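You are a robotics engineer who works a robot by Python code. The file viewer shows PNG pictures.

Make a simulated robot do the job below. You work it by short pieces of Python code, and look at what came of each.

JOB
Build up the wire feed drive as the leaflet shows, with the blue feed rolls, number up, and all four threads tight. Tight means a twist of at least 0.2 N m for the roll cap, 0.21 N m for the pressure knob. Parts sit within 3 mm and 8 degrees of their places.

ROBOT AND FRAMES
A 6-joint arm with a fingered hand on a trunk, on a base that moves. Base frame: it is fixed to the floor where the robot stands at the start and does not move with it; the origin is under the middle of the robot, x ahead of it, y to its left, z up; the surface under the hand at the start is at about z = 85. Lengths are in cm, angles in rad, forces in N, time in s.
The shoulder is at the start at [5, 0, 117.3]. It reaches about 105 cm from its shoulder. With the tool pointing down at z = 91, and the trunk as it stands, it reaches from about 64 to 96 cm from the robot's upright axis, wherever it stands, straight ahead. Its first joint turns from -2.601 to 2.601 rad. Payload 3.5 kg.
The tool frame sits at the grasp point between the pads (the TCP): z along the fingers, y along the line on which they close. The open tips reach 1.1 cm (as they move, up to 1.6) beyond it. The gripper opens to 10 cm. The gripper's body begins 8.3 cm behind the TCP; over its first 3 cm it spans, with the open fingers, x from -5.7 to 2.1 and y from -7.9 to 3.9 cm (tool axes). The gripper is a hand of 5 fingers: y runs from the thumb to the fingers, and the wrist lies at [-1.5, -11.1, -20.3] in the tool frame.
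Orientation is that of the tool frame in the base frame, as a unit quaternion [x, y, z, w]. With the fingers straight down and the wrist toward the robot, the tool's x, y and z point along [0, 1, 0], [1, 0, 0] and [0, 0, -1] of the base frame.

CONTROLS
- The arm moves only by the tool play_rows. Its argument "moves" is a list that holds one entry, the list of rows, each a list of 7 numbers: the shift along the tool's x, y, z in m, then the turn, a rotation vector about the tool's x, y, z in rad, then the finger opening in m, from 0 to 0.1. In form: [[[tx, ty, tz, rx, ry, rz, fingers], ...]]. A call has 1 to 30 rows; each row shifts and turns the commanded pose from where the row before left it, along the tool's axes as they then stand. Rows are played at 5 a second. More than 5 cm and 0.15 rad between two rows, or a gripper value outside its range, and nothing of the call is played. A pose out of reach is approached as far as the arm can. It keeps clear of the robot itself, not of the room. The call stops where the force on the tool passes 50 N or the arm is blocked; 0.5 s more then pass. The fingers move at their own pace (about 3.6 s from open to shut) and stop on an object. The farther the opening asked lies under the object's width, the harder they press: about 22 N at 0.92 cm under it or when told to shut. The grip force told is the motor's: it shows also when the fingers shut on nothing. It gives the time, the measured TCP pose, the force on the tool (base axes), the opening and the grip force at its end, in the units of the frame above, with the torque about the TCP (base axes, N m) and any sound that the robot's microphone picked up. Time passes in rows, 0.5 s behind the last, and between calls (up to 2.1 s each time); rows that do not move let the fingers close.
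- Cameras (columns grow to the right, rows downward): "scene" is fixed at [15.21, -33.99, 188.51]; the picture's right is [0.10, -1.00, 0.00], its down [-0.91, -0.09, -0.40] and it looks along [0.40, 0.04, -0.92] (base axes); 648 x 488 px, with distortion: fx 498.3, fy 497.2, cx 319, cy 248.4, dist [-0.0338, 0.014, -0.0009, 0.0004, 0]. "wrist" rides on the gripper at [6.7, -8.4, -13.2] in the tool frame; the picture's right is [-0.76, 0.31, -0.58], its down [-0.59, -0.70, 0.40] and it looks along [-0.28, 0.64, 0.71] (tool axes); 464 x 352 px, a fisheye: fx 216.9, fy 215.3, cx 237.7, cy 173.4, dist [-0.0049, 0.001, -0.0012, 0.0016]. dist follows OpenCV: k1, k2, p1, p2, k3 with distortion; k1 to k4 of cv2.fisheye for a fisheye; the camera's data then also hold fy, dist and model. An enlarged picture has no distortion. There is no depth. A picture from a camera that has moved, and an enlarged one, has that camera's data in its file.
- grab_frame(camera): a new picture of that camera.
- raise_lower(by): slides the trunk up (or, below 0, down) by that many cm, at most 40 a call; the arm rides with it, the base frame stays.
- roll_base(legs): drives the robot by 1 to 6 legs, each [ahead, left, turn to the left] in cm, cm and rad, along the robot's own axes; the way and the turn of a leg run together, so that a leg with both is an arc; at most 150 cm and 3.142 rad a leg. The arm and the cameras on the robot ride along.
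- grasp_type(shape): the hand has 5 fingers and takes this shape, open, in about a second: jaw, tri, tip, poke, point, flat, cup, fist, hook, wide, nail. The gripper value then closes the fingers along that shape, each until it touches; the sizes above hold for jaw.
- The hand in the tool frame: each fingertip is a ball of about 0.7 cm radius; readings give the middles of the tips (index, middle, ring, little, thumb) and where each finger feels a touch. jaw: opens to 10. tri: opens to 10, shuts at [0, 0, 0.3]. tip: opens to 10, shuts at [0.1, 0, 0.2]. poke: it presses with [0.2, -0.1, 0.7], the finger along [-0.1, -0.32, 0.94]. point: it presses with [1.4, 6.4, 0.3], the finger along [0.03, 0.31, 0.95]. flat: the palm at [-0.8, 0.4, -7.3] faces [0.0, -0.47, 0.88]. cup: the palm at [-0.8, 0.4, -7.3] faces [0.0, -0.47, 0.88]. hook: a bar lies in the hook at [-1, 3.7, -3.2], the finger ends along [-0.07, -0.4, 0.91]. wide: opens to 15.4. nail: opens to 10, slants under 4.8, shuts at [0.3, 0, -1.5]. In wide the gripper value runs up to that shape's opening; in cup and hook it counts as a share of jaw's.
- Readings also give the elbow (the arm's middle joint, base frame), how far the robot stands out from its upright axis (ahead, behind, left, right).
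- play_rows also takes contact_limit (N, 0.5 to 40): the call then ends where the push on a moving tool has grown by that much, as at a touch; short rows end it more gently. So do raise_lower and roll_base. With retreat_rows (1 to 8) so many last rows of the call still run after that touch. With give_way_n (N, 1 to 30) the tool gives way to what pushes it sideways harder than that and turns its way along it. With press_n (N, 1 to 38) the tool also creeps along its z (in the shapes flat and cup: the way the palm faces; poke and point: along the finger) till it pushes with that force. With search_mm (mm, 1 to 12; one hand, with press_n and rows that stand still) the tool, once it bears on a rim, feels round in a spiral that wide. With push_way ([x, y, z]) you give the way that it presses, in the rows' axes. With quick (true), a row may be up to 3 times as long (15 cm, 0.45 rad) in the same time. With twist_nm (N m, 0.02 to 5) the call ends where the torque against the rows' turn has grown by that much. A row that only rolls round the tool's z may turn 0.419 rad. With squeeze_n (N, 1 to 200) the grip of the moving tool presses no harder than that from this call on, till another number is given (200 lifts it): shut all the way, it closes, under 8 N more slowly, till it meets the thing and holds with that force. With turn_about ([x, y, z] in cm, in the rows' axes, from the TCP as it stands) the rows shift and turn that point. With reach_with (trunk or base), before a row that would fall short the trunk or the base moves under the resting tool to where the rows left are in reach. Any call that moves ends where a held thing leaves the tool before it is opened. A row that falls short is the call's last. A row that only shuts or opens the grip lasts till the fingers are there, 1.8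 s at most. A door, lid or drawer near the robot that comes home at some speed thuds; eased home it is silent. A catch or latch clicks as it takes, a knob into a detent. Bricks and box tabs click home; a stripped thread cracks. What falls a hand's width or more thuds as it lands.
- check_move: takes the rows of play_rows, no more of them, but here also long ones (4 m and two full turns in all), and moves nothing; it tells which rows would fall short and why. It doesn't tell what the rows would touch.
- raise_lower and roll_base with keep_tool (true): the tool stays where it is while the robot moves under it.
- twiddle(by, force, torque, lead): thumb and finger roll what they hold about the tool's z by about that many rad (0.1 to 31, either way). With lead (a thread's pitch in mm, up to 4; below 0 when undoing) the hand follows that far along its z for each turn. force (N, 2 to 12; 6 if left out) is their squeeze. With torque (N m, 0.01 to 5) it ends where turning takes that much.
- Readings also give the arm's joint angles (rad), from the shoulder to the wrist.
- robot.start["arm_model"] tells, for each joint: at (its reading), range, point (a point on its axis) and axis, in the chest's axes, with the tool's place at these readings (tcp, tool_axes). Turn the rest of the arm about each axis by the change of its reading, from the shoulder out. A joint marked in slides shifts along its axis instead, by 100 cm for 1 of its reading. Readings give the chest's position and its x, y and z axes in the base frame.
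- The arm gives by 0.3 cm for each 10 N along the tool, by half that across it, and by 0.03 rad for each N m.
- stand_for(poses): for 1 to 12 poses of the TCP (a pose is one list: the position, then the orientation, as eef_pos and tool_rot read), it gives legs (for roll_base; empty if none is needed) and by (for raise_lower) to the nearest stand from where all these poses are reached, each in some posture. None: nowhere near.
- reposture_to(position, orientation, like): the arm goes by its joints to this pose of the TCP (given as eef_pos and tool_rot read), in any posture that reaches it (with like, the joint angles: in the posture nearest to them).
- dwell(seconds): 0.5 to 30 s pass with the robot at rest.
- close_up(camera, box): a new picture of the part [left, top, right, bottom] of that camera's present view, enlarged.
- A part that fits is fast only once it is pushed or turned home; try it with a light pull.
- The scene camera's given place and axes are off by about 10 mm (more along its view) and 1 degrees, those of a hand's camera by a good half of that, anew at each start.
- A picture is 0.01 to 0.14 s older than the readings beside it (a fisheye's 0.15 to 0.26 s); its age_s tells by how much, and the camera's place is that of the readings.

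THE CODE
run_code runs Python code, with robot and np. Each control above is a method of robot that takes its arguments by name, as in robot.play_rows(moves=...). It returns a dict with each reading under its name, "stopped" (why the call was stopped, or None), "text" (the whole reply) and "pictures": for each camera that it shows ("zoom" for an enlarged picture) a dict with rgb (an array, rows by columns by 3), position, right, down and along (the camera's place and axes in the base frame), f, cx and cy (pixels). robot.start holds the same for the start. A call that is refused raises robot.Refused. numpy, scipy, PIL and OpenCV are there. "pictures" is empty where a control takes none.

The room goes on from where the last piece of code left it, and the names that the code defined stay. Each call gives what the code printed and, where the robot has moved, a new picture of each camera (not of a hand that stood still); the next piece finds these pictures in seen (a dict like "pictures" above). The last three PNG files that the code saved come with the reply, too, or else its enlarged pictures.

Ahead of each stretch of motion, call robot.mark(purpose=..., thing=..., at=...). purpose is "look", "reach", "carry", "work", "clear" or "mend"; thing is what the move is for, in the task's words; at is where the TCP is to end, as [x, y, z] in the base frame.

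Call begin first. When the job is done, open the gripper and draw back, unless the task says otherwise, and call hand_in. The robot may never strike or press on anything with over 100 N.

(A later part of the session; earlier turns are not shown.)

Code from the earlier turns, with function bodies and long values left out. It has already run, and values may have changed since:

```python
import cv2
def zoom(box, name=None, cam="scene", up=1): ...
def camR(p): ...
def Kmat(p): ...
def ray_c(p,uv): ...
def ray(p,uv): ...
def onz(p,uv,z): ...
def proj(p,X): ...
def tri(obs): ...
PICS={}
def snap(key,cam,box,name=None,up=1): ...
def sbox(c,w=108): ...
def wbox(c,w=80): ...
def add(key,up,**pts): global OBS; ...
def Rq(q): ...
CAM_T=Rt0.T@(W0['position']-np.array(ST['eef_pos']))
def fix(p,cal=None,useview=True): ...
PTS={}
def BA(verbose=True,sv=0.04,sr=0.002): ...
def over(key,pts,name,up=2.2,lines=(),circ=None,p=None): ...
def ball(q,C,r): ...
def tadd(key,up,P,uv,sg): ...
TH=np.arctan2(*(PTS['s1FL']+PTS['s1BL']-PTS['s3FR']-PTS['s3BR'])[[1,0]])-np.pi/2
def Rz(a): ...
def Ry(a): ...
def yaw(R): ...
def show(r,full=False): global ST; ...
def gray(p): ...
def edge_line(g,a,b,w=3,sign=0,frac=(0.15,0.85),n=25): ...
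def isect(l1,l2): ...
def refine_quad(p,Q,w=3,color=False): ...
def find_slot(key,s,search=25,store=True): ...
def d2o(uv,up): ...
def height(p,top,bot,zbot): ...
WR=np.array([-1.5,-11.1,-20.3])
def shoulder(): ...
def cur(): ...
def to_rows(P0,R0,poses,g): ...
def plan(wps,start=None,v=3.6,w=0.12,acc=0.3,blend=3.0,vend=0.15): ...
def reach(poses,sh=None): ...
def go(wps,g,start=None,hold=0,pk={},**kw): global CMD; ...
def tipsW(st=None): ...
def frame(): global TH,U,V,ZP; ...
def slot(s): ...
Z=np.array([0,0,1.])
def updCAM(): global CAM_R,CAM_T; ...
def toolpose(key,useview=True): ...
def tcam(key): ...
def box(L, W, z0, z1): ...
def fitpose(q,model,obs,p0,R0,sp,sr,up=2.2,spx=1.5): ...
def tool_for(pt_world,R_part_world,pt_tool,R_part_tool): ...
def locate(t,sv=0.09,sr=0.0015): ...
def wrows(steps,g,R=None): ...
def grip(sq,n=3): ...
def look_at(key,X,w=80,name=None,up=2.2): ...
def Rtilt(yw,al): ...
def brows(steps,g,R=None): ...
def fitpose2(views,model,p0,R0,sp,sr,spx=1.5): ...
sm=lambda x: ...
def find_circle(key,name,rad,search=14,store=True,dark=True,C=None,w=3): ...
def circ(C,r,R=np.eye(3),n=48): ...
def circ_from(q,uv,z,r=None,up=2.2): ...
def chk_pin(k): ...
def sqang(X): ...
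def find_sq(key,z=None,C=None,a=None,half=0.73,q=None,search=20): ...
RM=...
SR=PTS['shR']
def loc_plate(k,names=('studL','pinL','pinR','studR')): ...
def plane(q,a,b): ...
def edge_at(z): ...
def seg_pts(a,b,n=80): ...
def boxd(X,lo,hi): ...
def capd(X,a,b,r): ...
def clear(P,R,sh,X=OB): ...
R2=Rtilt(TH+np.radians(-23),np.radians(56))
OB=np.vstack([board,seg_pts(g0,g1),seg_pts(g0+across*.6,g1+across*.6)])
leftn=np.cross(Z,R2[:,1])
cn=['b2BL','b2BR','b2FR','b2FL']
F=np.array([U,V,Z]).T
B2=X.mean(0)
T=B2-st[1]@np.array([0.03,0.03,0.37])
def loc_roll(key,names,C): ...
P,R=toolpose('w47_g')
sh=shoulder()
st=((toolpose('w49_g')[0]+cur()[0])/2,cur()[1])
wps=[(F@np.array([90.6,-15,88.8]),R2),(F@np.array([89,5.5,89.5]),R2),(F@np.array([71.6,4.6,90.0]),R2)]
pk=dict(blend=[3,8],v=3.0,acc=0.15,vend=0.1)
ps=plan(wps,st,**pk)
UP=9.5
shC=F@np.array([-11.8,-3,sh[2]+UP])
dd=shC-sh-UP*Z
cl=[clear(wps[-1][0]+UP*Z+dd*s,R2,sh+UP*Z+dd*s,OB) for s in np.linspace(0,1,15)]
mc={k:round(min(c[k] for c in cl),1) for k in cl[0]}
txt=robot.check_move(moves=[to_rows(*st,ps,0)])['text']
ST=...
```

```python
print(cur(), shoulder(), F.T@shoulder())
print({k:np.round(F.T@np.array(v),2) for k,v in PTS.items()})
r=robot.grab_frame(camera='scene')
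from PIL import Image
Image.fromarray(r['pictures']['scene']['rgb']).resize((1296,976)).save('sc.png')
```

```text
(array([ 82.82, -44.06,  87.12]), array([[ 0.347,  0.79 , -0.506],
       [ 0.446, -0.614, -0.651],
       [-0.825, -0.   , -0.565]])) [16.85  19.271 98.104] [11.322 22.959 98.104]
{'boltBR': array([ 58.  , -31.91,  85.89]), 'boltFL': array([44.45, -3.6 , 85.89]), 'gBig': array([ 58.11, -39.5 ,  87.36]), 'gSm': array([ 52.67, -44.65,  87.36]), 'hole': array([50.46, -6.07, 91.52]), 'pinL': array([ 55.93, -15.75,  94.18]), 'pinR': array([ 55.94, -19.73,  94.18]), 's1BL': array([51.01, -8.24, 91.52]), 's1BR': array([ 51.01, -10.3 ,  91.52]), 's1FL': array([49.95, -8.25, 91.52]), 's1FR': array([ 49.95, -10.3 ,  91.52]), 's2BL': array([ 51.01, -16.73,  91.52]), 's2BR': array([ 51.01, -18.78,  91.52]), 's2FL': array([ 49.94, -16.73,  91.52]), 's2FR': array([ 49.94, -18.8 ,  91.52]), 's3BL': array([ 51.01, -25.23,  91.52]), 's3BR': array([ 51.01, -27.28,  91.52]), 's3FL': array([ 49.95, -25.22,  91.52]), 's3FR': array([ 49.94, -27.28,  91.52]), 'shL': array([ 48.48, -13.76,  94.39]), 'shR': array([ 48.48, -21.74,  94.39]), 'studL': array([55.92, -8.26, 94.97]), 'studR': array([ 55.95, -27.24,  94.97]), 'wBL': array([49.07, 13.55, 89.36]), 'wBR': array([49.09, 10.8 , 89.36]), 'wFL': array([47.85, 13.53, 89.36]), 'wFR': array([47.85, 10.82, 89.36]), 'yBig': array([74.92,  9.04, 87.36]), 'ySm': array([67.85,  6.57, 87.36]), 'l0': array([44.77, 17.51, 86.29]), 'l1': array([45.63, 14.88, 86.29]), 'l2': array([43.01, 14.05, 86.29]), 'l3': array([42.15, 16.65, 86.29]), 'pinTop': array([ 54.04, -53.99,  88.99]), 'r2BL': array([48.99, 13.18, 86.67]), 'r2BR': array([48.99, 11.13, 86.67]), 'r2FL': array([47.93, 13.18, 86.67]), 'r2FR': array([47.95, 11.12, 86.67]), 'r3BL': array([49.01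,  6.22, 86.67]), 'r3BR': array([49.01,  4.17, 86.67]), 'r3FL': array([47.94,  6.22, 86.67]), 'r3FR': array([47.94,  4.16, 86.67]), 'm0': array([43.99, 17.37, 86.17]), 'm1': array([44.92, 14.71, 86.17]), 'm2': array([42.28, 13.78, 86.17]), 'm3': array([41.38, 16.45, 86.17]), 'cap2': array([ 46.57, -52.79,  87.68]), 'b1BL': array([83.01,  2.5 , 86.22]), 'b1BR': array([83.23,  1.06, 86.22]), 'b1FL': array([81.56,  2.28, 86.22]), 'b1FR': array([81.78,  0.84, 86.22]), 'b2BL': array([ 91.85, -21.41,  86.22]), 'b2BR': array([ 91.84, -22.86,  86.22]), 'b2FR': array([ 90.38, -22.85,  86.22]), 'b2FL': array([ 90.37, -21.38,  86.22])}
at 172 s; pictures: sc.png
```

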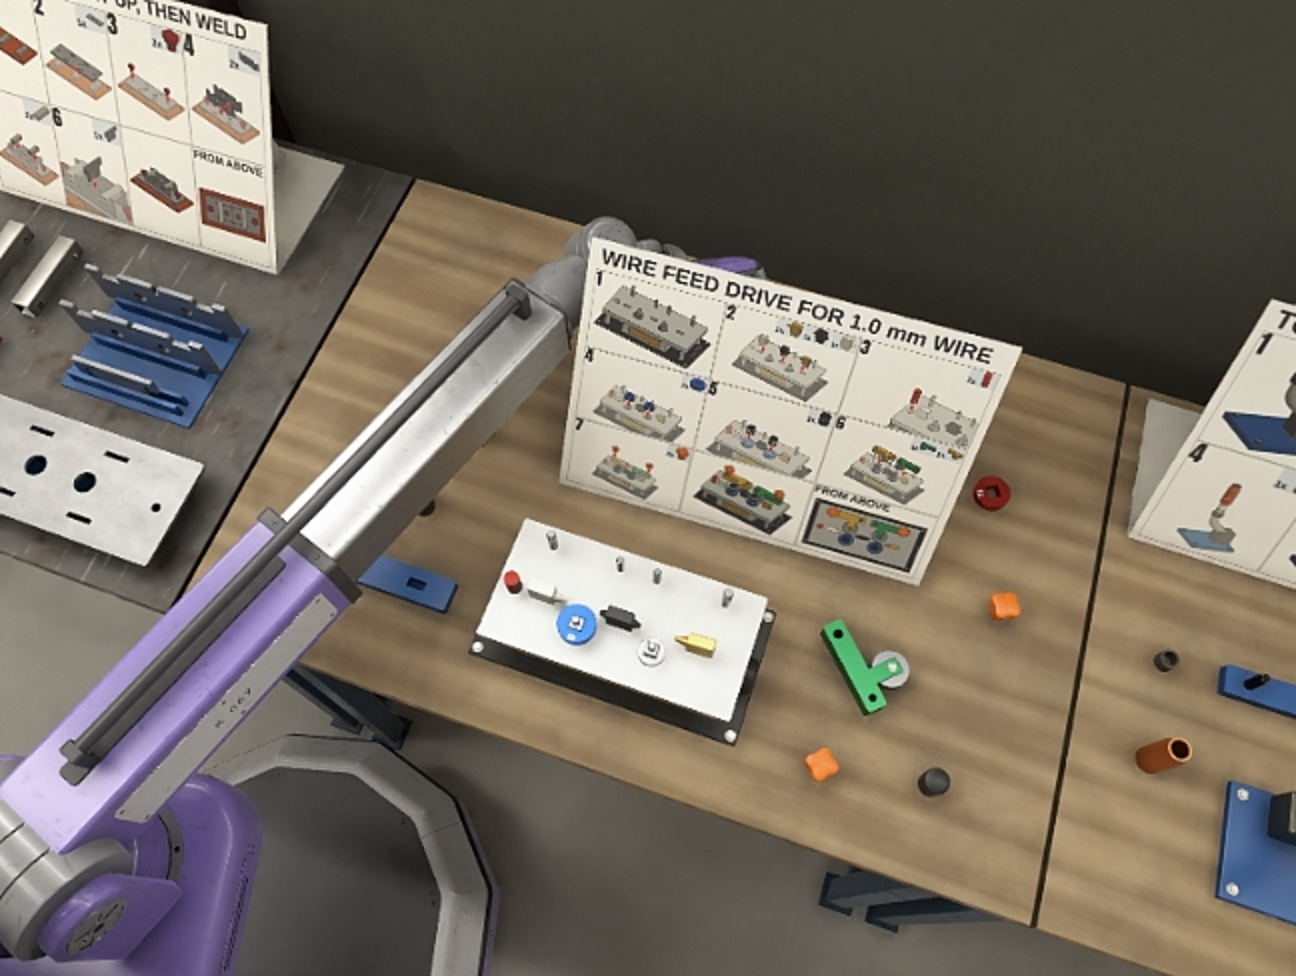

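```python
print(RM)
print({k:v for k,v in ST.items() if k not in('pictures','text')})
print(list(PICS.keys())[-40:])
print(robot.start['arm_model'])
print(OB.shape, (OB@F).min(0),(OB@F).max(0))
```

```text
{'BL': array([0.73, 0.73, 0.  ]), 'BR': array([-0.73,  0.73,  0.  ]), 'FR': array([-0.73, -0.73,  0.  ]), 'FL': array([ 0.73, -0.73,  0.  ]), 'bBR': array([-0.73,  0.73,  1.2 ])}
{'stopped': None, 'time_s': 171.6, 'eef_pos': [82.82, -44.06, 87.12], 'tool_rot': [0.795, 0.389, -0.419, 0.205], 'wrist_force': [0.2, -0.9, -0.1], 'wrist_torque': [-0.02, -0.01, -0.02], 'grip_width': 3.64, 'grip_force': 6.9, 'shape': 'tip', 'fingertips': [[0.12, 2.61, 0.34], [-0.84, -1.44, -4.33], [-2.37, -1.92, -4.96], [-3.24, -1.69, -5.82], [-0.09, -2.53, 0.4]], 'touch': [[0.08, 2.07, 0.4], None, None, None, [-0.03, -1.93, 0.2]], 'joint angles': [0.578, 1.592, 0.0, 0.323, -0.99, -1.004, 0.031], 'elbow': [75.65, -19.58, 99.66], "joints allow a turn about the tool's z of": [0.524, -0.349], 'trunk travel left (down, up)': [-47.7, 23.3], 'robot x, y, heading': [11.33, 19.68, -0.003], 'stands out': [79.4, 33.1, 31.0, 66.2], 'chest position': [11.81, 19.29, 98.11], 'chest axes': [[1.0, -0.0037, -0.0011], [0.0037, 1.0, 0.0006], [0.0011, -0.0006, 1.0]]}
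['w36_r', 'w36_s', 'w36_far', 's_sh', 'w37_yel', 'w37_cap', 'w38_g', 'w38_b2', 'w38_red', 'w38_yel', 'w38_full', 'w38_leaf', 'w39_g', 'w39_yel', 'w39_b2', 'w40_g', 's40_arm', 's40_base', 'w40_b2', 'w41_g', 'w41_p', 'w41_q', 'w42_g', 'w42_studL', 'w42_pinL', 'w42_pinR', 'w42_studR', 'w43_g', 'w43_studL', 'w43_pinL', 'w43_pinR', 'w43_studR', 's44', 'w44_e', 'w45_b2', 'w46_g', 's46', 'w47_g', 'w48_g', 'w49_g']
{'at': [1.45683, 1.59174, 0.0, 0.08412, 0.64193, -1.51896, -1.46695], 'range': [[-2.56563, 2.56563], [0.66323, 2.40855], [0.0, 0.0], [0.0, 0.33161], [-2.86234, 2.86234], [-2.00713, 2.00713], [-3.00197, 3.00197]], 'point': [[5.04, 0.07, -12.97], [5.04, 0.08, 0.03], [9.14, -35.68, 0.8], [10.32, -46.02, 1.03], [10.32, -46.02, 1.03], [11.46, -55.95, 1.24], [15.37, -55.96, -3.95]], 'axis': [[-0.0004, -0.0007, -1.0], [-0.9935, -0.1138, 0.0004], [0.0, 0.0, 0.0], [0.1138, -0.9933, 0.0215], [0.1138, -0.9933, 0.0215], [-0.7945, -0.104, -0.5983], [0.6016, -0.0005, -0.7988]], 'slides': [False, False, False, True, False, False, False], 'tcp': [22.58, -54.47, -19.06], 'tool_axes': [[0.0, 1.0, -0.0006], [1.0, 0.0, -0.0003], [-0.0003, -0.0006, -1.0]]}
(2680, 3) [ 65.271 -46.481  85.   ] [ 85.08   -4.159 111.4  ]
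at 172 s; pictures: none, as the robot has not moved
```

```python
st=((toolpose('w49_g')[0]+cur()[0])/2,cur()[1])
print(F.T@st[0], F.T@(st[0]+R2@WR), WR)
wps=[(F@[90.6,-15,88.8],R2),(F@[89,5.5,89.8],R2),(F@[69,6.0,91.5],R2)]
ps=plan(wps,st,blend=[3,8],v=3.0,acc=0.15,vend=0.1)
print(reach(ps))
for P,R in ps:
    c=clear(P,R,shoulder()); print((F.T@P).round(1),{k:round(float(v),1) for k,v in c.items()})
shC=F@np.array([-11.8,-3,0]); d=shC-shoulder(); d[2]=0
print('base move',d,F.T@d)
for t in np.linspace(0,1,11):
    dd=d*t+[0,0,9.5]
    c=clear(ps[-1][0]+dd,R2,shoulder()+dd); print((F.T@(ps[-1][0]+dd)).round(1),{k:round(float(v),1) for k,v in c.items()})
print(robot.check_move(moves=[to_rows(*st,ps,0.0)])['text'])
```

```text
[ 91.376 -21.272  87.119] [87.406 -2.215 99.714] [ -1.5 -11.1 -20.3]
n=22 wrist dist 54.1..79.9 (48..81) bend 1.01..1.36
[ 91.3 -20.8  87.3] {'L': 79.9, 'boom': 2.0, 'fore': 2.7, 'wrist': 6.3, 'flange': 6.0, 'hand': 3.6, 'cam': 9.3, 'camz': 4.2}
[ 91.2 -19.9  87.5] {'L': 79.5, 'boom': 2.7, 'fore': 3.2, 'wrist': 6.3, 'flange': 6.2, 'hand': 3.1, 'cam': 10.1, 'camz': 4.4}
[ 91.  -18.5  87.9] {'L': 79.0, 'boom': 3.8, 'fore': 4.1, 'wrist': 6.5, 'flange': 6.6, 'hand': 2.3, 'cam': 11.3, 'camz': 4.8}
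[ 90.8 -16.7  88.3] {'L': 78.3, 'boom': 5.3, 'fore': 5.4, 'wrist': 7.0, 'flange': 7.4, 'hand': 1.7, 'cam': 12.9, 'camz': 5.2}
[ 90.6 -14.5  88.7] {'L': 77.6, 'boom': 7.3, 'fore': 7.2, 'wrist': 8.0, 'flange': 8.6, 'hand': 2.1, 'cam': 15.0, 'camz': 5.6}
[ 90.4 -11.8  89. ] {'L': 76.8, 'boom': 9.6, 'fore': 9.5, 'wrist': 9.7, 'flange': 10.3, 'hand': 2.6, 'cam': 16.6, 'camz': 5.8}
[90.1 -8.9 89.1] {'L': 76.0, 'boom': 12.2, 'fore': 12.0, 'wrist': 11.9, 'flange': 11.6, 'hand': 4.5, 'cam': 17.9, 'camz': 5.9}
[89.9 -5.9 89.2] {'L': 75.3, 'boom': 14.8, 'fore': 14.6, 'wrist': 14.3, 'flange': 12.8, 'hand': 7.1, 'cam': 19.6, 'camz': 6.1}
[89.7 -3.  89.4] {'L': 74.8, 'boom': 17.4, 'fore': 17.1, 'wrist': 16.8, 'flange': 14.0, 'hand': 9.7, 'cam': 21.6, 'camz': 6.2}
[89.2 -0.1 89.5] {'L': 74.1, 'boom': 20.0, 'fore': 19.7, 'wrist': 19.3, 'flange': 15.3, 'hand': 10.8, 'cam': 23.5, 'camz': 6.4}
[88.   2.6 89.8] {'L': 72.8, 'boom': 22.3, 'fore': 22.0, 'wrist': 21.5, 'flange': 16.3, 'hand': 10.7, 'cam': 25.1, 'camz': 6.6}
[85.8  4.6 90. ] {'L': 70.7, 'boom': 24.1, 'fore': 23.8, 'wrist': 22.9, 'flange': 16.6, 'hand': 10.3, 'cam': 25.9, 'camz': 6.9}
[83.   5.5 90.3] {'L': 67.9, 'boom': 25.1, 'fore': 24.7, 'wrist': 23.5, 'flange': 16.2, 'hand': 9.5, 'cam': 25.8, 'camz': 7.1}
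[80.3  5.7 90.5] {'L': 65.2, 'boom': 25.7, 'fore': 24.9, 'wrist': 23.7, 'flange': 15.4, 'hand': 8.6, 'cam': 25.3, 'camz': 7.4}
[77.8  5.8 90.8] {'L': 62.7, 'boom': 26.3, 'fore': 25.1, 'wrist': 23.8, 'flange': 14.8, 'hand': 7.7, 'cam': 24.8, 'camz': 7.6}
[75.6  5.8 90.9] {'L': 60.6, 'boom': 26.9, 'fore': 25.4, 'wrist': 24.1, 'flange': 14.6, 'hand': 6.9, 'cam': 24.6, 'camz': 7.8}
[73.7  5.9 91.1] {'L': 58.8, 'boom': 27.5, 'fore': 25.7, 'wrist': 24.4, 'flange': 14.5, 'hand': 6.2, 'cam': 24.5, 'camz': 7.9}
[72.2  5.9 91.2] {'L': 57.2, 'boom': 28.1, 'fore': 26.1, 'wrist': 24.8, 'flange': 14.6, 'hand': 5.6, 'cam': 24.6, 'camz': 8.1}
[70.9  6.  91.3] {'L': 56.0, 'boom': 28.6, 'fore': 26.4, 'wrist': 25.1, 'flange': 14.7, 'hand': 5.1, 'cam': 24.6, 'camz': 8.2}
[70.   6.  91.4] {'L': 55.1, 'boom': 29.0, 'fore': 26.7, 'wrist': 25.4, 'flange': 14.8, 'hand': 4.8, 'cam': 24.7, 'camz': 8.3}
[69.3  6.  91.5] {'L': 54.4, 'boom': 29.3, 'fore': 26.9, 'wrist': 25.6, 'flange': 14.9, 'hand': 4.6, 'cam': 24.8, 'camz': 8.3}
[69.   6.  91.5] {'L': 54.1, 'boom': 29.5, 'fore': 27.0, 'wrist': 25.7, 'flange': 15.0, 'hand': 4.6, 'cam': 24.8, 'camz': 8.3}
base move [-29.025 -19.133   0.   ] [-23.122 -25.959   0.   ]
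[ 69.   6. 101.] {'L': 54.1, 'boom': 32.0, 'fore': 28.6, 'wrist': 27.3, 'flange': 16.3, 'hand': 5.9, 'cam': 25.5, 'camz': 17.8}
[ 66.7   3.4 101. ] {'L': 54.1, 'boom': 31.3, 'fore': 27.3, 'wrist': 26.0, 'flange': 15.0, 'hand': 5.3, 'cam': 23.7, 'camz': 17.8}
[ 64.4   0.8 101. ] {'L': 54.1, 'boom': 31.0, 'fore': 26.4, 'wrist': 25.1, 'flange': 14.2, 'hand': 4.7, 'cam': 22.2, 'camz': 17.8}
[ 62.1  -1.8 101. ] {'L': 54.1, 'boom': 31.0, 'fore': 25.7, 'wrist': 24.4, 'flange': 14.0, 'hand': 5.2, 'cam': 21.0, 'camz': 17.8}
[ 59.8  -4.4 101. ] {'L': 54.1, 'boom': 31.4, 'fore': 25.5, 'wrist': 24.2, 'flange': 14.4, 'hand': 7.1, 'cam': 20.3, 'camz': 17.8}
[ 57.4  -7.  101. ] {'L': 54.1, 'boom': 32.0, 'fore': 25.5, 'wrist': 24.2, 'flange': 15.3, 'hand': 9.1, 'cam': 20.0, 'camz': 17.8}
[ 55.1  -9.6 101. ] {'L': 54.1, 'boom': 33.0, 'fore': 25.9, 'wrist': 24.6, 'flange': 16.7, 'hand': 11.1, 'cam': 20.1, 'camz': 17.8}
[ 52.8 -12.2 101. ] {'L': 54.1, 'boom': 34.3, 'fore': 26.7, 'wrist': 25.4, 'flange': 18.5, 'hand': 13.1, 'cam': 20.7, 'camz': 17.8}
[ 50.5 -14.8 101. ] {'L': 54.1, 'boom': 35.8, 'fore': 27.8, 'wrist': 26.5, 'flange': 20.6, 'hand': 15.2, 'cam': 21.8, 'camz': 17.8}
[ 48.2 -17.4 101. ] {'L': 54.1, 'boom': 37.6, 'fore': 29.1, 'wrist': 27.8, 'flange': 22.7, 'hand': 17.3, 'cam': 23.2, 'camz': 17.8}
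[ 45.9 -20.  101. ] {'L': 54.1, 'boom': 39.5, 'fore': 30.7, 'wrist': 29.4, 'flange': 24.8, 'hand': 19.4, 'cam': 24.9, 'camz': 17.8}
every row is in reach
fingertips at the last pose, as now bent (base frame): [[70.3, -13.7, 91.2], [69.2, -8.4, 94.6], [68.7, -8.4, 96.2], [68.9, -8.4, 97.3], [66.3, -10.6, 91.4]]
at 172 s; pictures: scene, wrist
```

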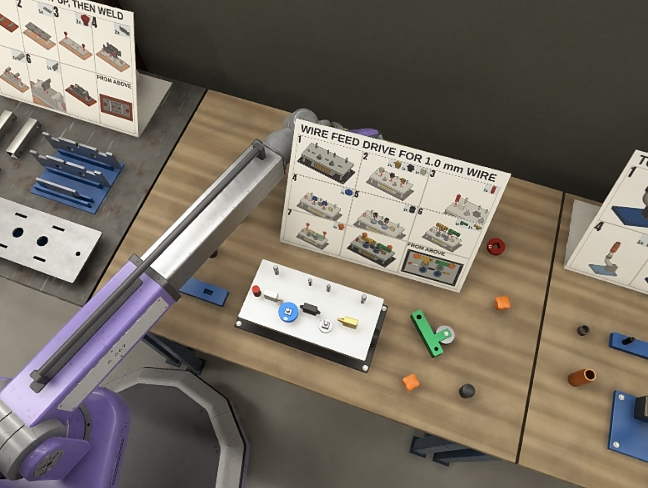

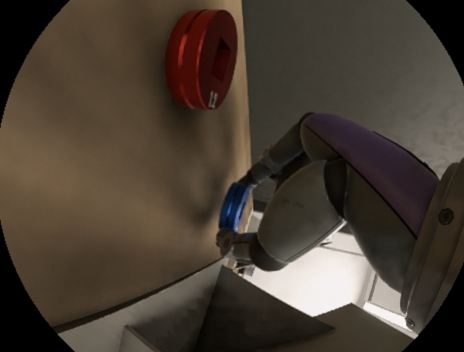

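```python
robot.mark(purpose='carry',thing='second blue feed roll',at=[float(x) for x in (PTS['shR'][0],PTS['shR'][1],93.05)])
wps=[(F@[90.8,-15,88.8],R2),(F@[89,5.5,89.8],R2),(F@[69.5,5.8,91.0],R2)]
r=go(wps,0.0,start=st,pk=dict(blend=[3,8],v=3.0,acc=0.15,vend=0.1))
if not r['stopped'] and ST['grip_width']>3:
    r=show(robot.raise_lower(by=9.0))
    if not r['stopped']:
        d=shC-shoulder(); d[2]=0; d=Rz(ST['robot x, y, heading'][2]).T@d
        r=show(robot.roll_base(legs=[[float(d[0]),float(d[1]),0.0]]))
print(F.T@cur()[0],F.T@shoulder())
```

```text
n=22 wrist dist 54.5..79.9 (48..81) bend 1.01..1.35
time_s: 177.3
eef_pos: [69.02, -12.26, 90.83]
tool_rot: [0.793, 0.386, -0.423, 0.207]
wrist_force: [0.1, 0.0, -0.9]
wrist_torque: [-0.01, 0.0, 0.02]
grip_width: 3.75
grip_force: 6.8
fingertips: [[0.07, 2.47, 0.41], [-0.83, -1.49, -4.82], [-2.29, -1.91, -5.52], [-3.2, -1.65, -6.19], [-0.01, -2.41, 0.34]]
touch: [[0.11, 2.07, 0.37], -, -, -, [-0.11, -1.86, 0.2]]
joint angles: [0.218, 1.667, 0.0, 0.07, -1.073, -1.353, 0.162]
joints allow a turn about the tool's z of: [1.396, -1.047]
robot x, y, heading: [11.33, 19.68, -0.003]
chest position: [11.66, 19.49, 98.17]
err [ 0.369  0.024 -0.17 ] [-0.004  0.001 -0.002]
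time_s: 179.0
eef_pos: [68.89, -12.06, 99.86]
tool_rot: [0.793, 0.385, -0.423, 0.208]
wrist_force: [0.3, 0.1, -0.5]
wrist_torque: [0.0, -0.02, 0.01]
grip_width: 3.75
grip_force: 6.8
fingertips: [[0.07, 2.47, 0.41], [-0.83, -1.49, -4.82], [-2.29, -1.91, -5.52], [-3.2, -1.65, -6.19], [-0.01, -2.41, 0.34]]
touch: [[0.12, 2.07, 0.31], -, -, -, [0.0, -1.96, 0.21]]
joint angles: [0.218, 1.667, 0.0, 0.07, -1.073, -1.354, 0.162]
robot x, y, heading: [11.33, 19.68, -0.003]
chest position: [11.73, 19.4, 107.05]
time_s: 181.3
eef_pos: [40.18, -30.78, 99.97]
tool_rot: [0.792, 0.386, -0.424, 0.207]
wrist_force: [-0.2, -0.5, -0.3]
wrist_torque: [0.01, 0.01, 0.04]
grip_width: 3.75
grip_force: 6.7
fingertips: [[0.07, 2.47, 0.41], [-0.83, -1.49, -4.82], [-2.29, -1.91, -5.52], [-3.2, -1.65, -6.19], [-0.01, -2.41, 0.34]]
touch: [[0.1, 2.07, 0.29], -, -, -, [-0.04, -1.84, 0.19]]
joint angles: [0.218, 1.669, 0.0, 0.07, -1.073, -1.354, 0.162]
robot x, y, heading: [-17.35, 0.39, -0.005]
chest position: [-17.06, 0.68, 107.14]
[ 46.749 -19.401  99.97 ] [-11.789  -2.441 107.134]
at 181 s; pictures: scene, wrist
```

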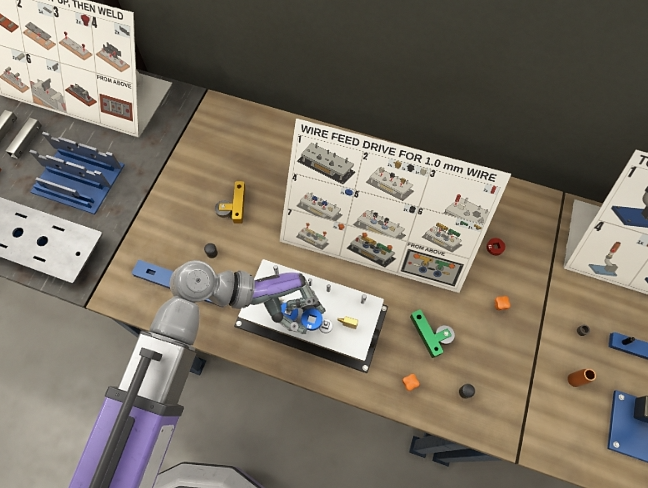

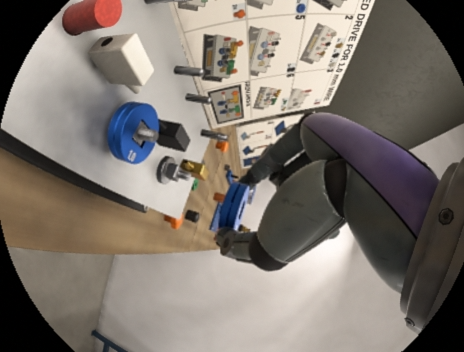

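```python
P,R=cur()
print('cam off',F.T@R@CAM_T)
snap('s50','scene',sbox((322,318),100),'a.png',up=2)
snap('w50_g','wrist',wbox((228,205),90),'b.png',up=2.2)
snap('w50_p','wrist',wbox((175,150),110),'c.png',up=2.2)
print(PICS['s50']['rgb'].shape,PICS['w50_g']['rgb'].shape)
```

```text
cam off [-2.041 16.88   1.755]
(488, 648, 3) (464, 464, 3)
at 181 s; pictures: a.png, b.png, c.png
```

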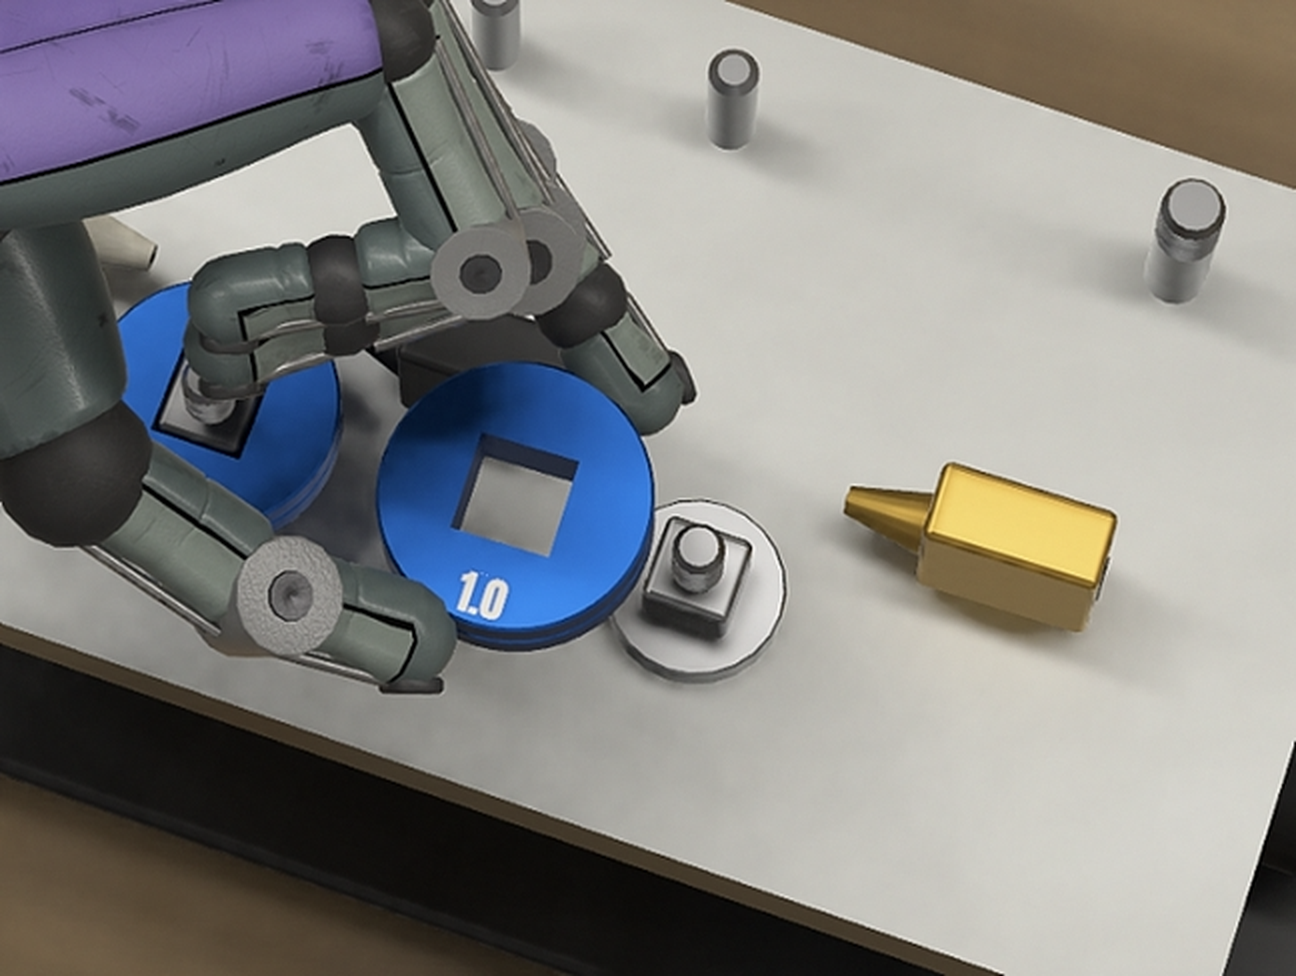

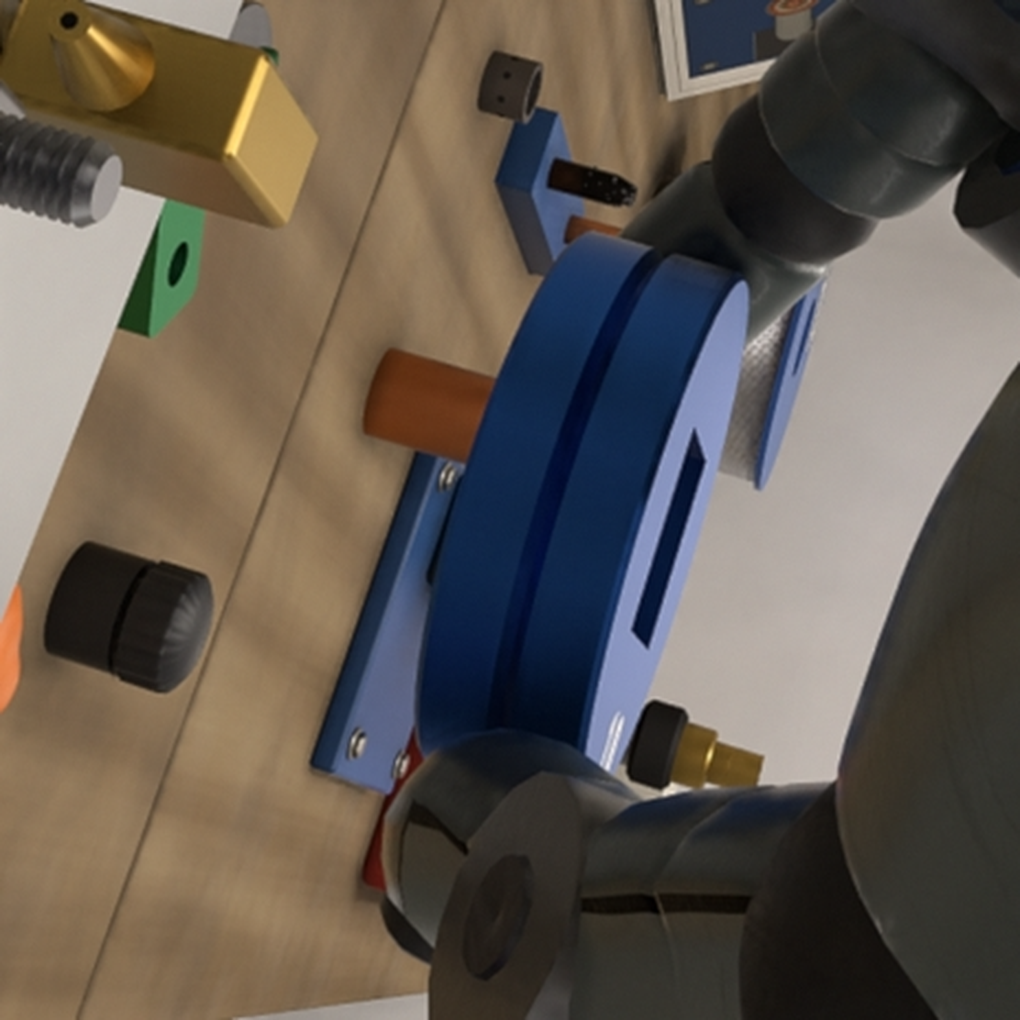

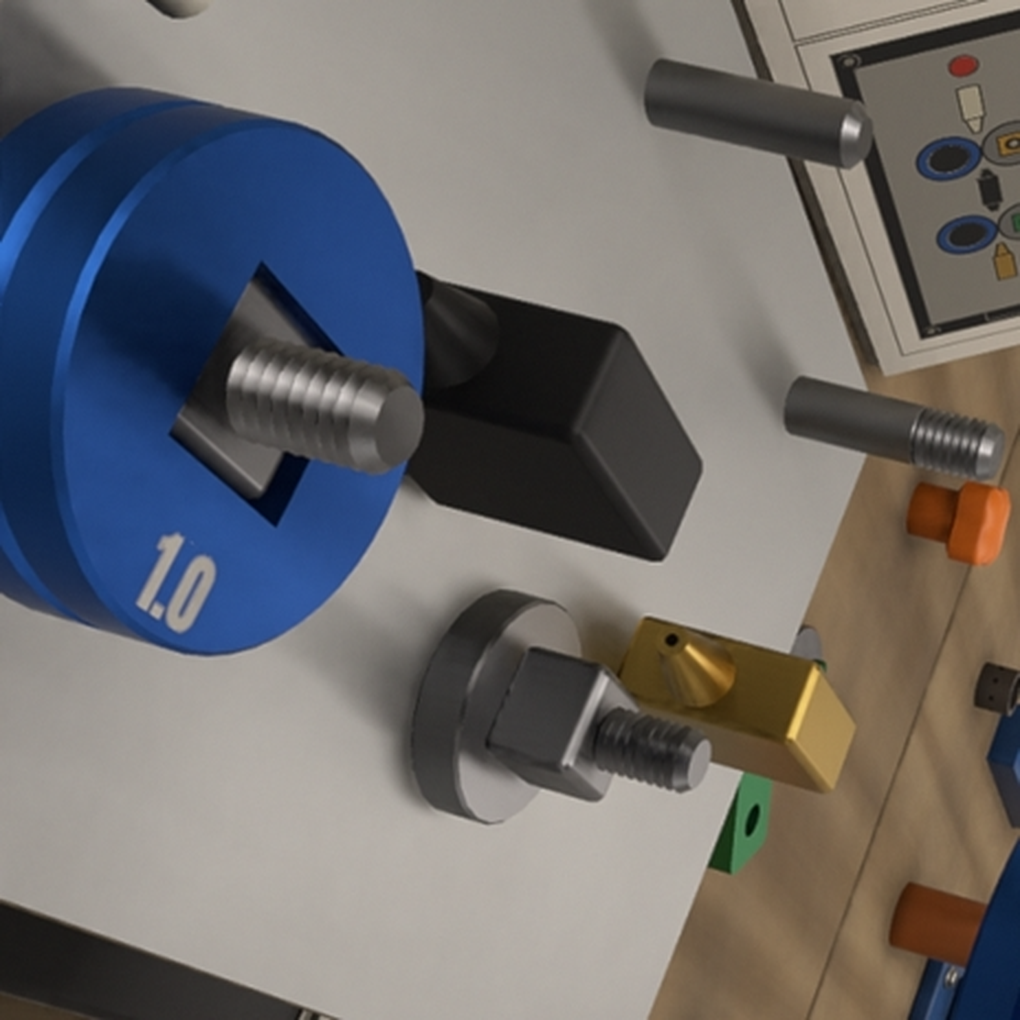

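```python
qs=fix(PICS['s50'])
print('nose',F.T@onz(qs,d2o([[848,500]],2),ZP+1.2))
print('shaft top',F.T@onz(qs,d2o([[700,546]],2),PTS['shR'][2]), F.T@PTS['shR'])
X=onz(qs,d2o([[670,516],[753,540],[727,622],[642,597]],2),ZP+1.6); print(X@F,X.mean(0)@F,sqang(X),TH)
# locate wrist view
add('w50_p',2.2,shL=(398,425),shR=(697,766),pinR=(861,137),studR=(994,452))
locate(ST['time_s'])
qw=fix(PICS['w50_g'])
cs=[(484,434),(578,459),(550,557),(452,528)]  # BL,BR,FR,FL
cw=[(695,428),(705,461),(648,648),(633,633)]
Xs=[]
for a,b in zip(cs,cw):
    X,res=tri([(qs,d2o([a],2)),(qw,d2o([b],2.2))]); Xs.append(X); print(F.T@X,res)
Xs=np.array(Xs); print(F.T@Xs.mean(0),sqang(Xs))
Pt,Rt=toolpose('w50_g'); print('tool',F.T@Pt,'roll-tool',F.T@(Xs.mean(0)-Pt))
print('tips',[ (F.T@(onz(qs,d2o([p],2),Xs.mean(0)[2]-0.5)-Xs.mean(0))).round(2) for p in [(694,395),(680,412),(665,428)]])
C=Xs.mean(0)
over('w50_g',[],'b.png',lines=[circ(C,2.0),circ(C-[0,0,1.2],2.0),circ(C-[0,0,0.6],2.0)])
over('s50',[PTS['shR'],PTS['pinR'],PTS['studR']],'a.png',up=2,lines=[circ(C,2.0),circ(C-[0,0,1.2],2.0)])
```

```text
nose [ 50.396 -23.581  92.718]
shaft top [ 48.493 -21.776  94.393] [ 48.475 -21.739  94.393]
[[ 49.128 -21.095  93.118]
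 [ 49.195 -22.424  93.118]
 [ 47.843 -22.465  93.118]
 [ 47.779 -21.109  93.118]] [ 48.486 -21.773  93.118] (np.float64(-0.22564749377687987), array([1.33 , 1.352, 1.357, 1.349])) -0.2603151749693553
view 181.3 [-0.089  0.017  0.027 -0.001 -0.    -0.   ] cost 3.0 4
[ 47.397 -18.741 100.216] [0.067 0.067]
[ 47.472 -20.141 100.236] [0.087 0.087]
[ 46.014 -20.233 100.216] [0.06 0.06]
[ 45.942 -18.775 100.215] [0.066 0.066]
[ 46.706 -19.472 100.221] (np.float64(-0.21289056863705705), array([1.401, 1.461, 1.46 , 1.455]))
tool [ 46.687 -19.51   99.949] roll-tool [0.019 0.038 0.272]
tips [array([ 2.46, -1.87, -0.5 ]), array([ 2.15, -1.76, -0.5 ]), array([ 1.85, -1.63, -0.5 ])]
at 181 s; pictures: b.png, a.png
```

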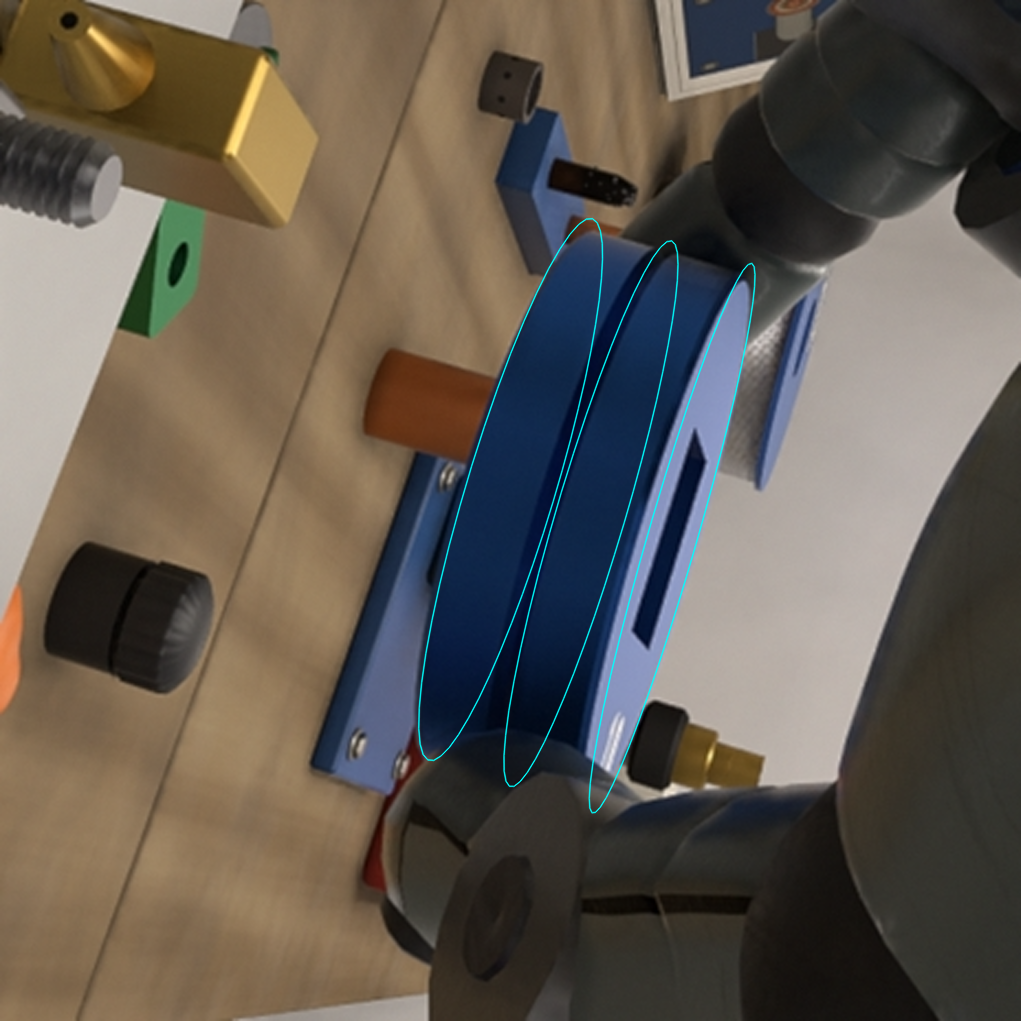

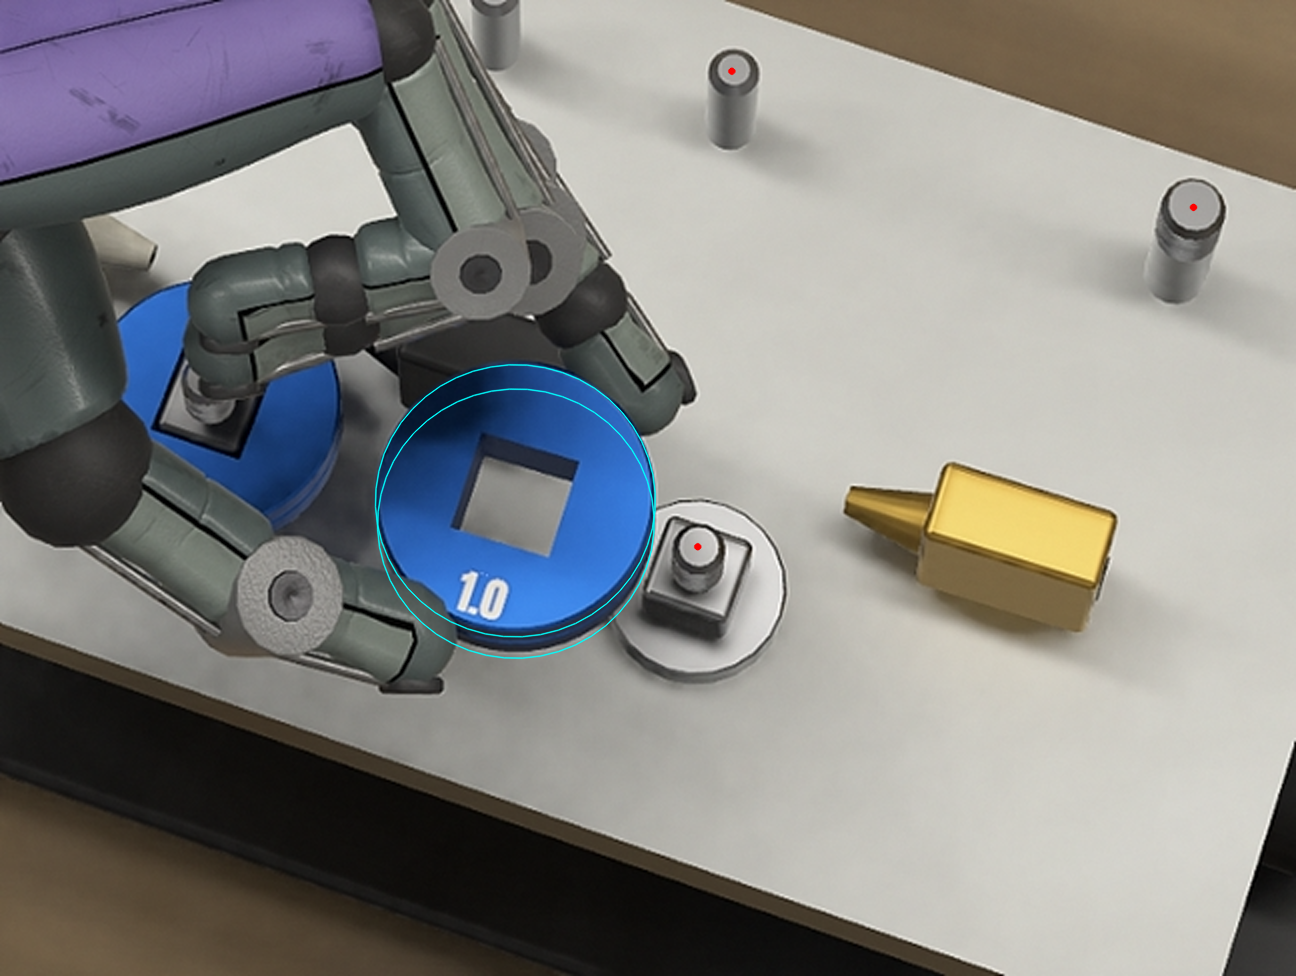

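```python
def sq(C,a,h): return np.array([C+Rz(a)@np.array([sx*h,sy*h,0]) for sx,sy in((1,1),(1,-1),(-1,-1),(-1,1),(1,1))])
S=PTS['shR'].copy()
look_at('w50_sh',S-[0,0,1.6],40)
c=proj(fix(seen['scene']|{'cam':'scene'}),S-[0,0,1.3]); snap('s50_sh','scene',sbox([float(c[0]),float(c[1])],24))
L=[sq(np.r_[S[:2],ZP+1.6],TH,0.68),sq(np.r_[S[:2],ZP+0.6],TH,0.68)]
over('w50_sh',[S],'b.png',lines=L); over('s50_sh',[S],'a.png',up=1.6,lines=L)
```

```text
at 181 s; pictures: b.png, a.png
```

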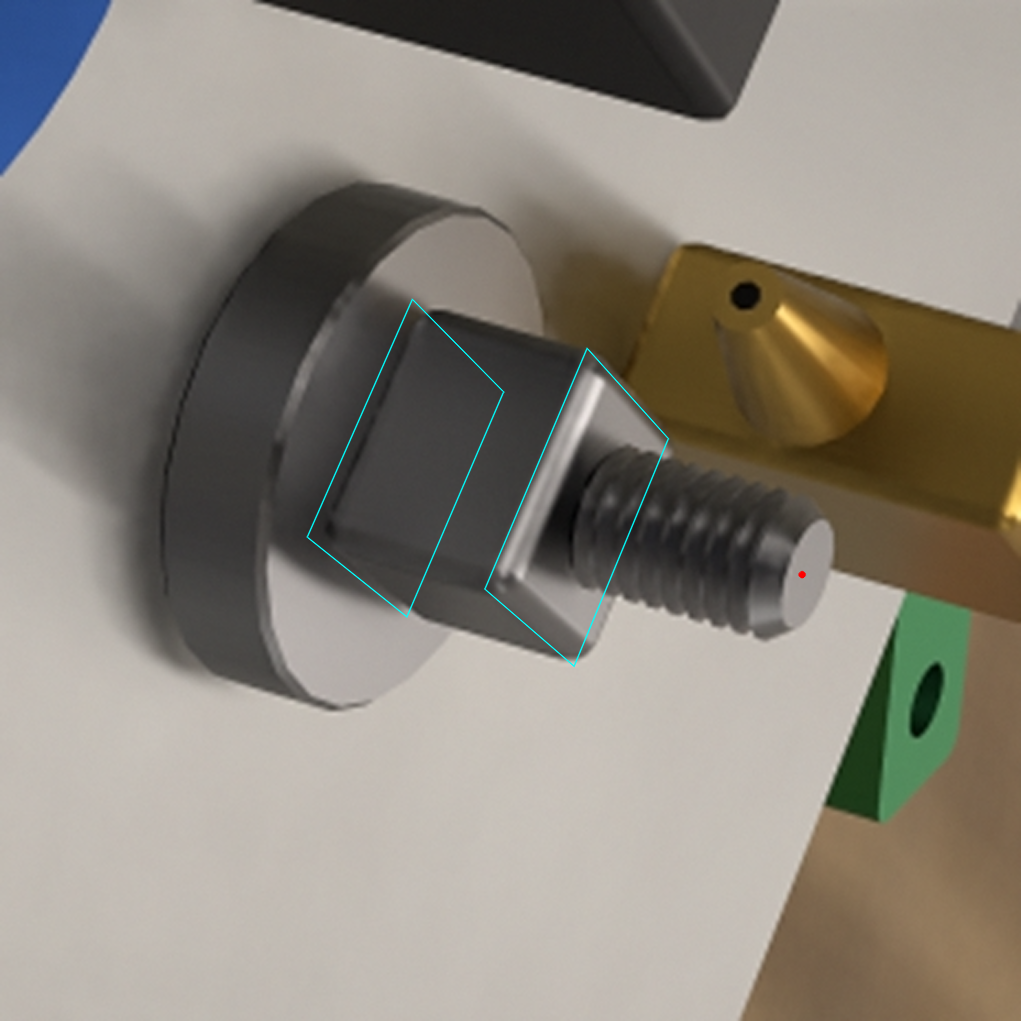

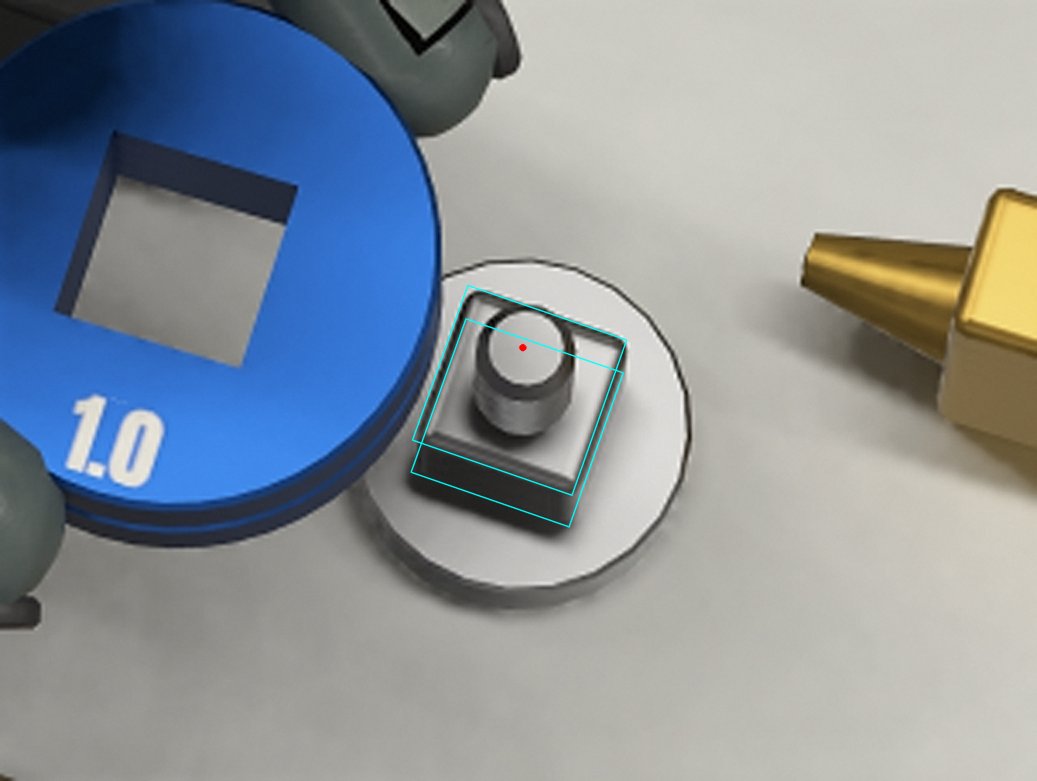

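```python
Cr=Xs.mean(0)+F@[0.03,0,0]
ct=Rt.T@(Cr-Pt)
Rn=Rz(TH+0.215)@Rt
tgt=np.r_[S[:2],ZP+3.15]+F@[0,-0.02,0]
Pn=tgt-Rn@ct
r=go([(Pn+[0,0,3.2],Rn),(Pn,Rn)],0.0,start=(Pt,Rt),hold=2,pk=dict(blend=1.3,v=1.2,acc=0.25,vend=0.12))
snap('s51','scene',sbox((326,321),40),'a.png',up=1.6)
snap('w51_g','wrist',wbox((222,203),90),'b.png',up=2.2)
```

```text
n=12 wrist dist 55.0..57.2 (48..81) bend 1.31..1.35
time_s: 183.7
eef_pos: [41.23, -33.32, 94.38]
tool_rot: [0.8, 0.369, -0.429, 0.199]
wrist_force: [0.5, -0.1, -1.2]
mean force: [0.06, 0.19, -1.3]
wrist_torque: [0.05, 0.04, -0.02]
grip_width: 3.75
grip_force: 6.9
fingertips: [[0.07, 2.47, 0.41], [-0.83, -1.49, -4.82], [-2.29, -1.91, -5.52], [-3.2, -1.65, -6.19], [-0.01, -2.41, 0.34]]
touch: [[0.03, 2.06, 0.28], -, -, -, [0.01, -1.95, 0.22]]
joint angles: [0.257, 1.567, 0.0, 0.093, -1.096, -1.311, 0.255]
joints allow a turn about the tool's z of: [1.396, -1.222]
robot x, y, heading: [-17.33, 0.41, -0.005]
chest position: [-17.07, 0.67, 107.14]
err [ 0.047  0.204 -0.016] [-0.001  0.001  0.004]
at 184 s; pictures: scene, wrist, a.png, b.png
```

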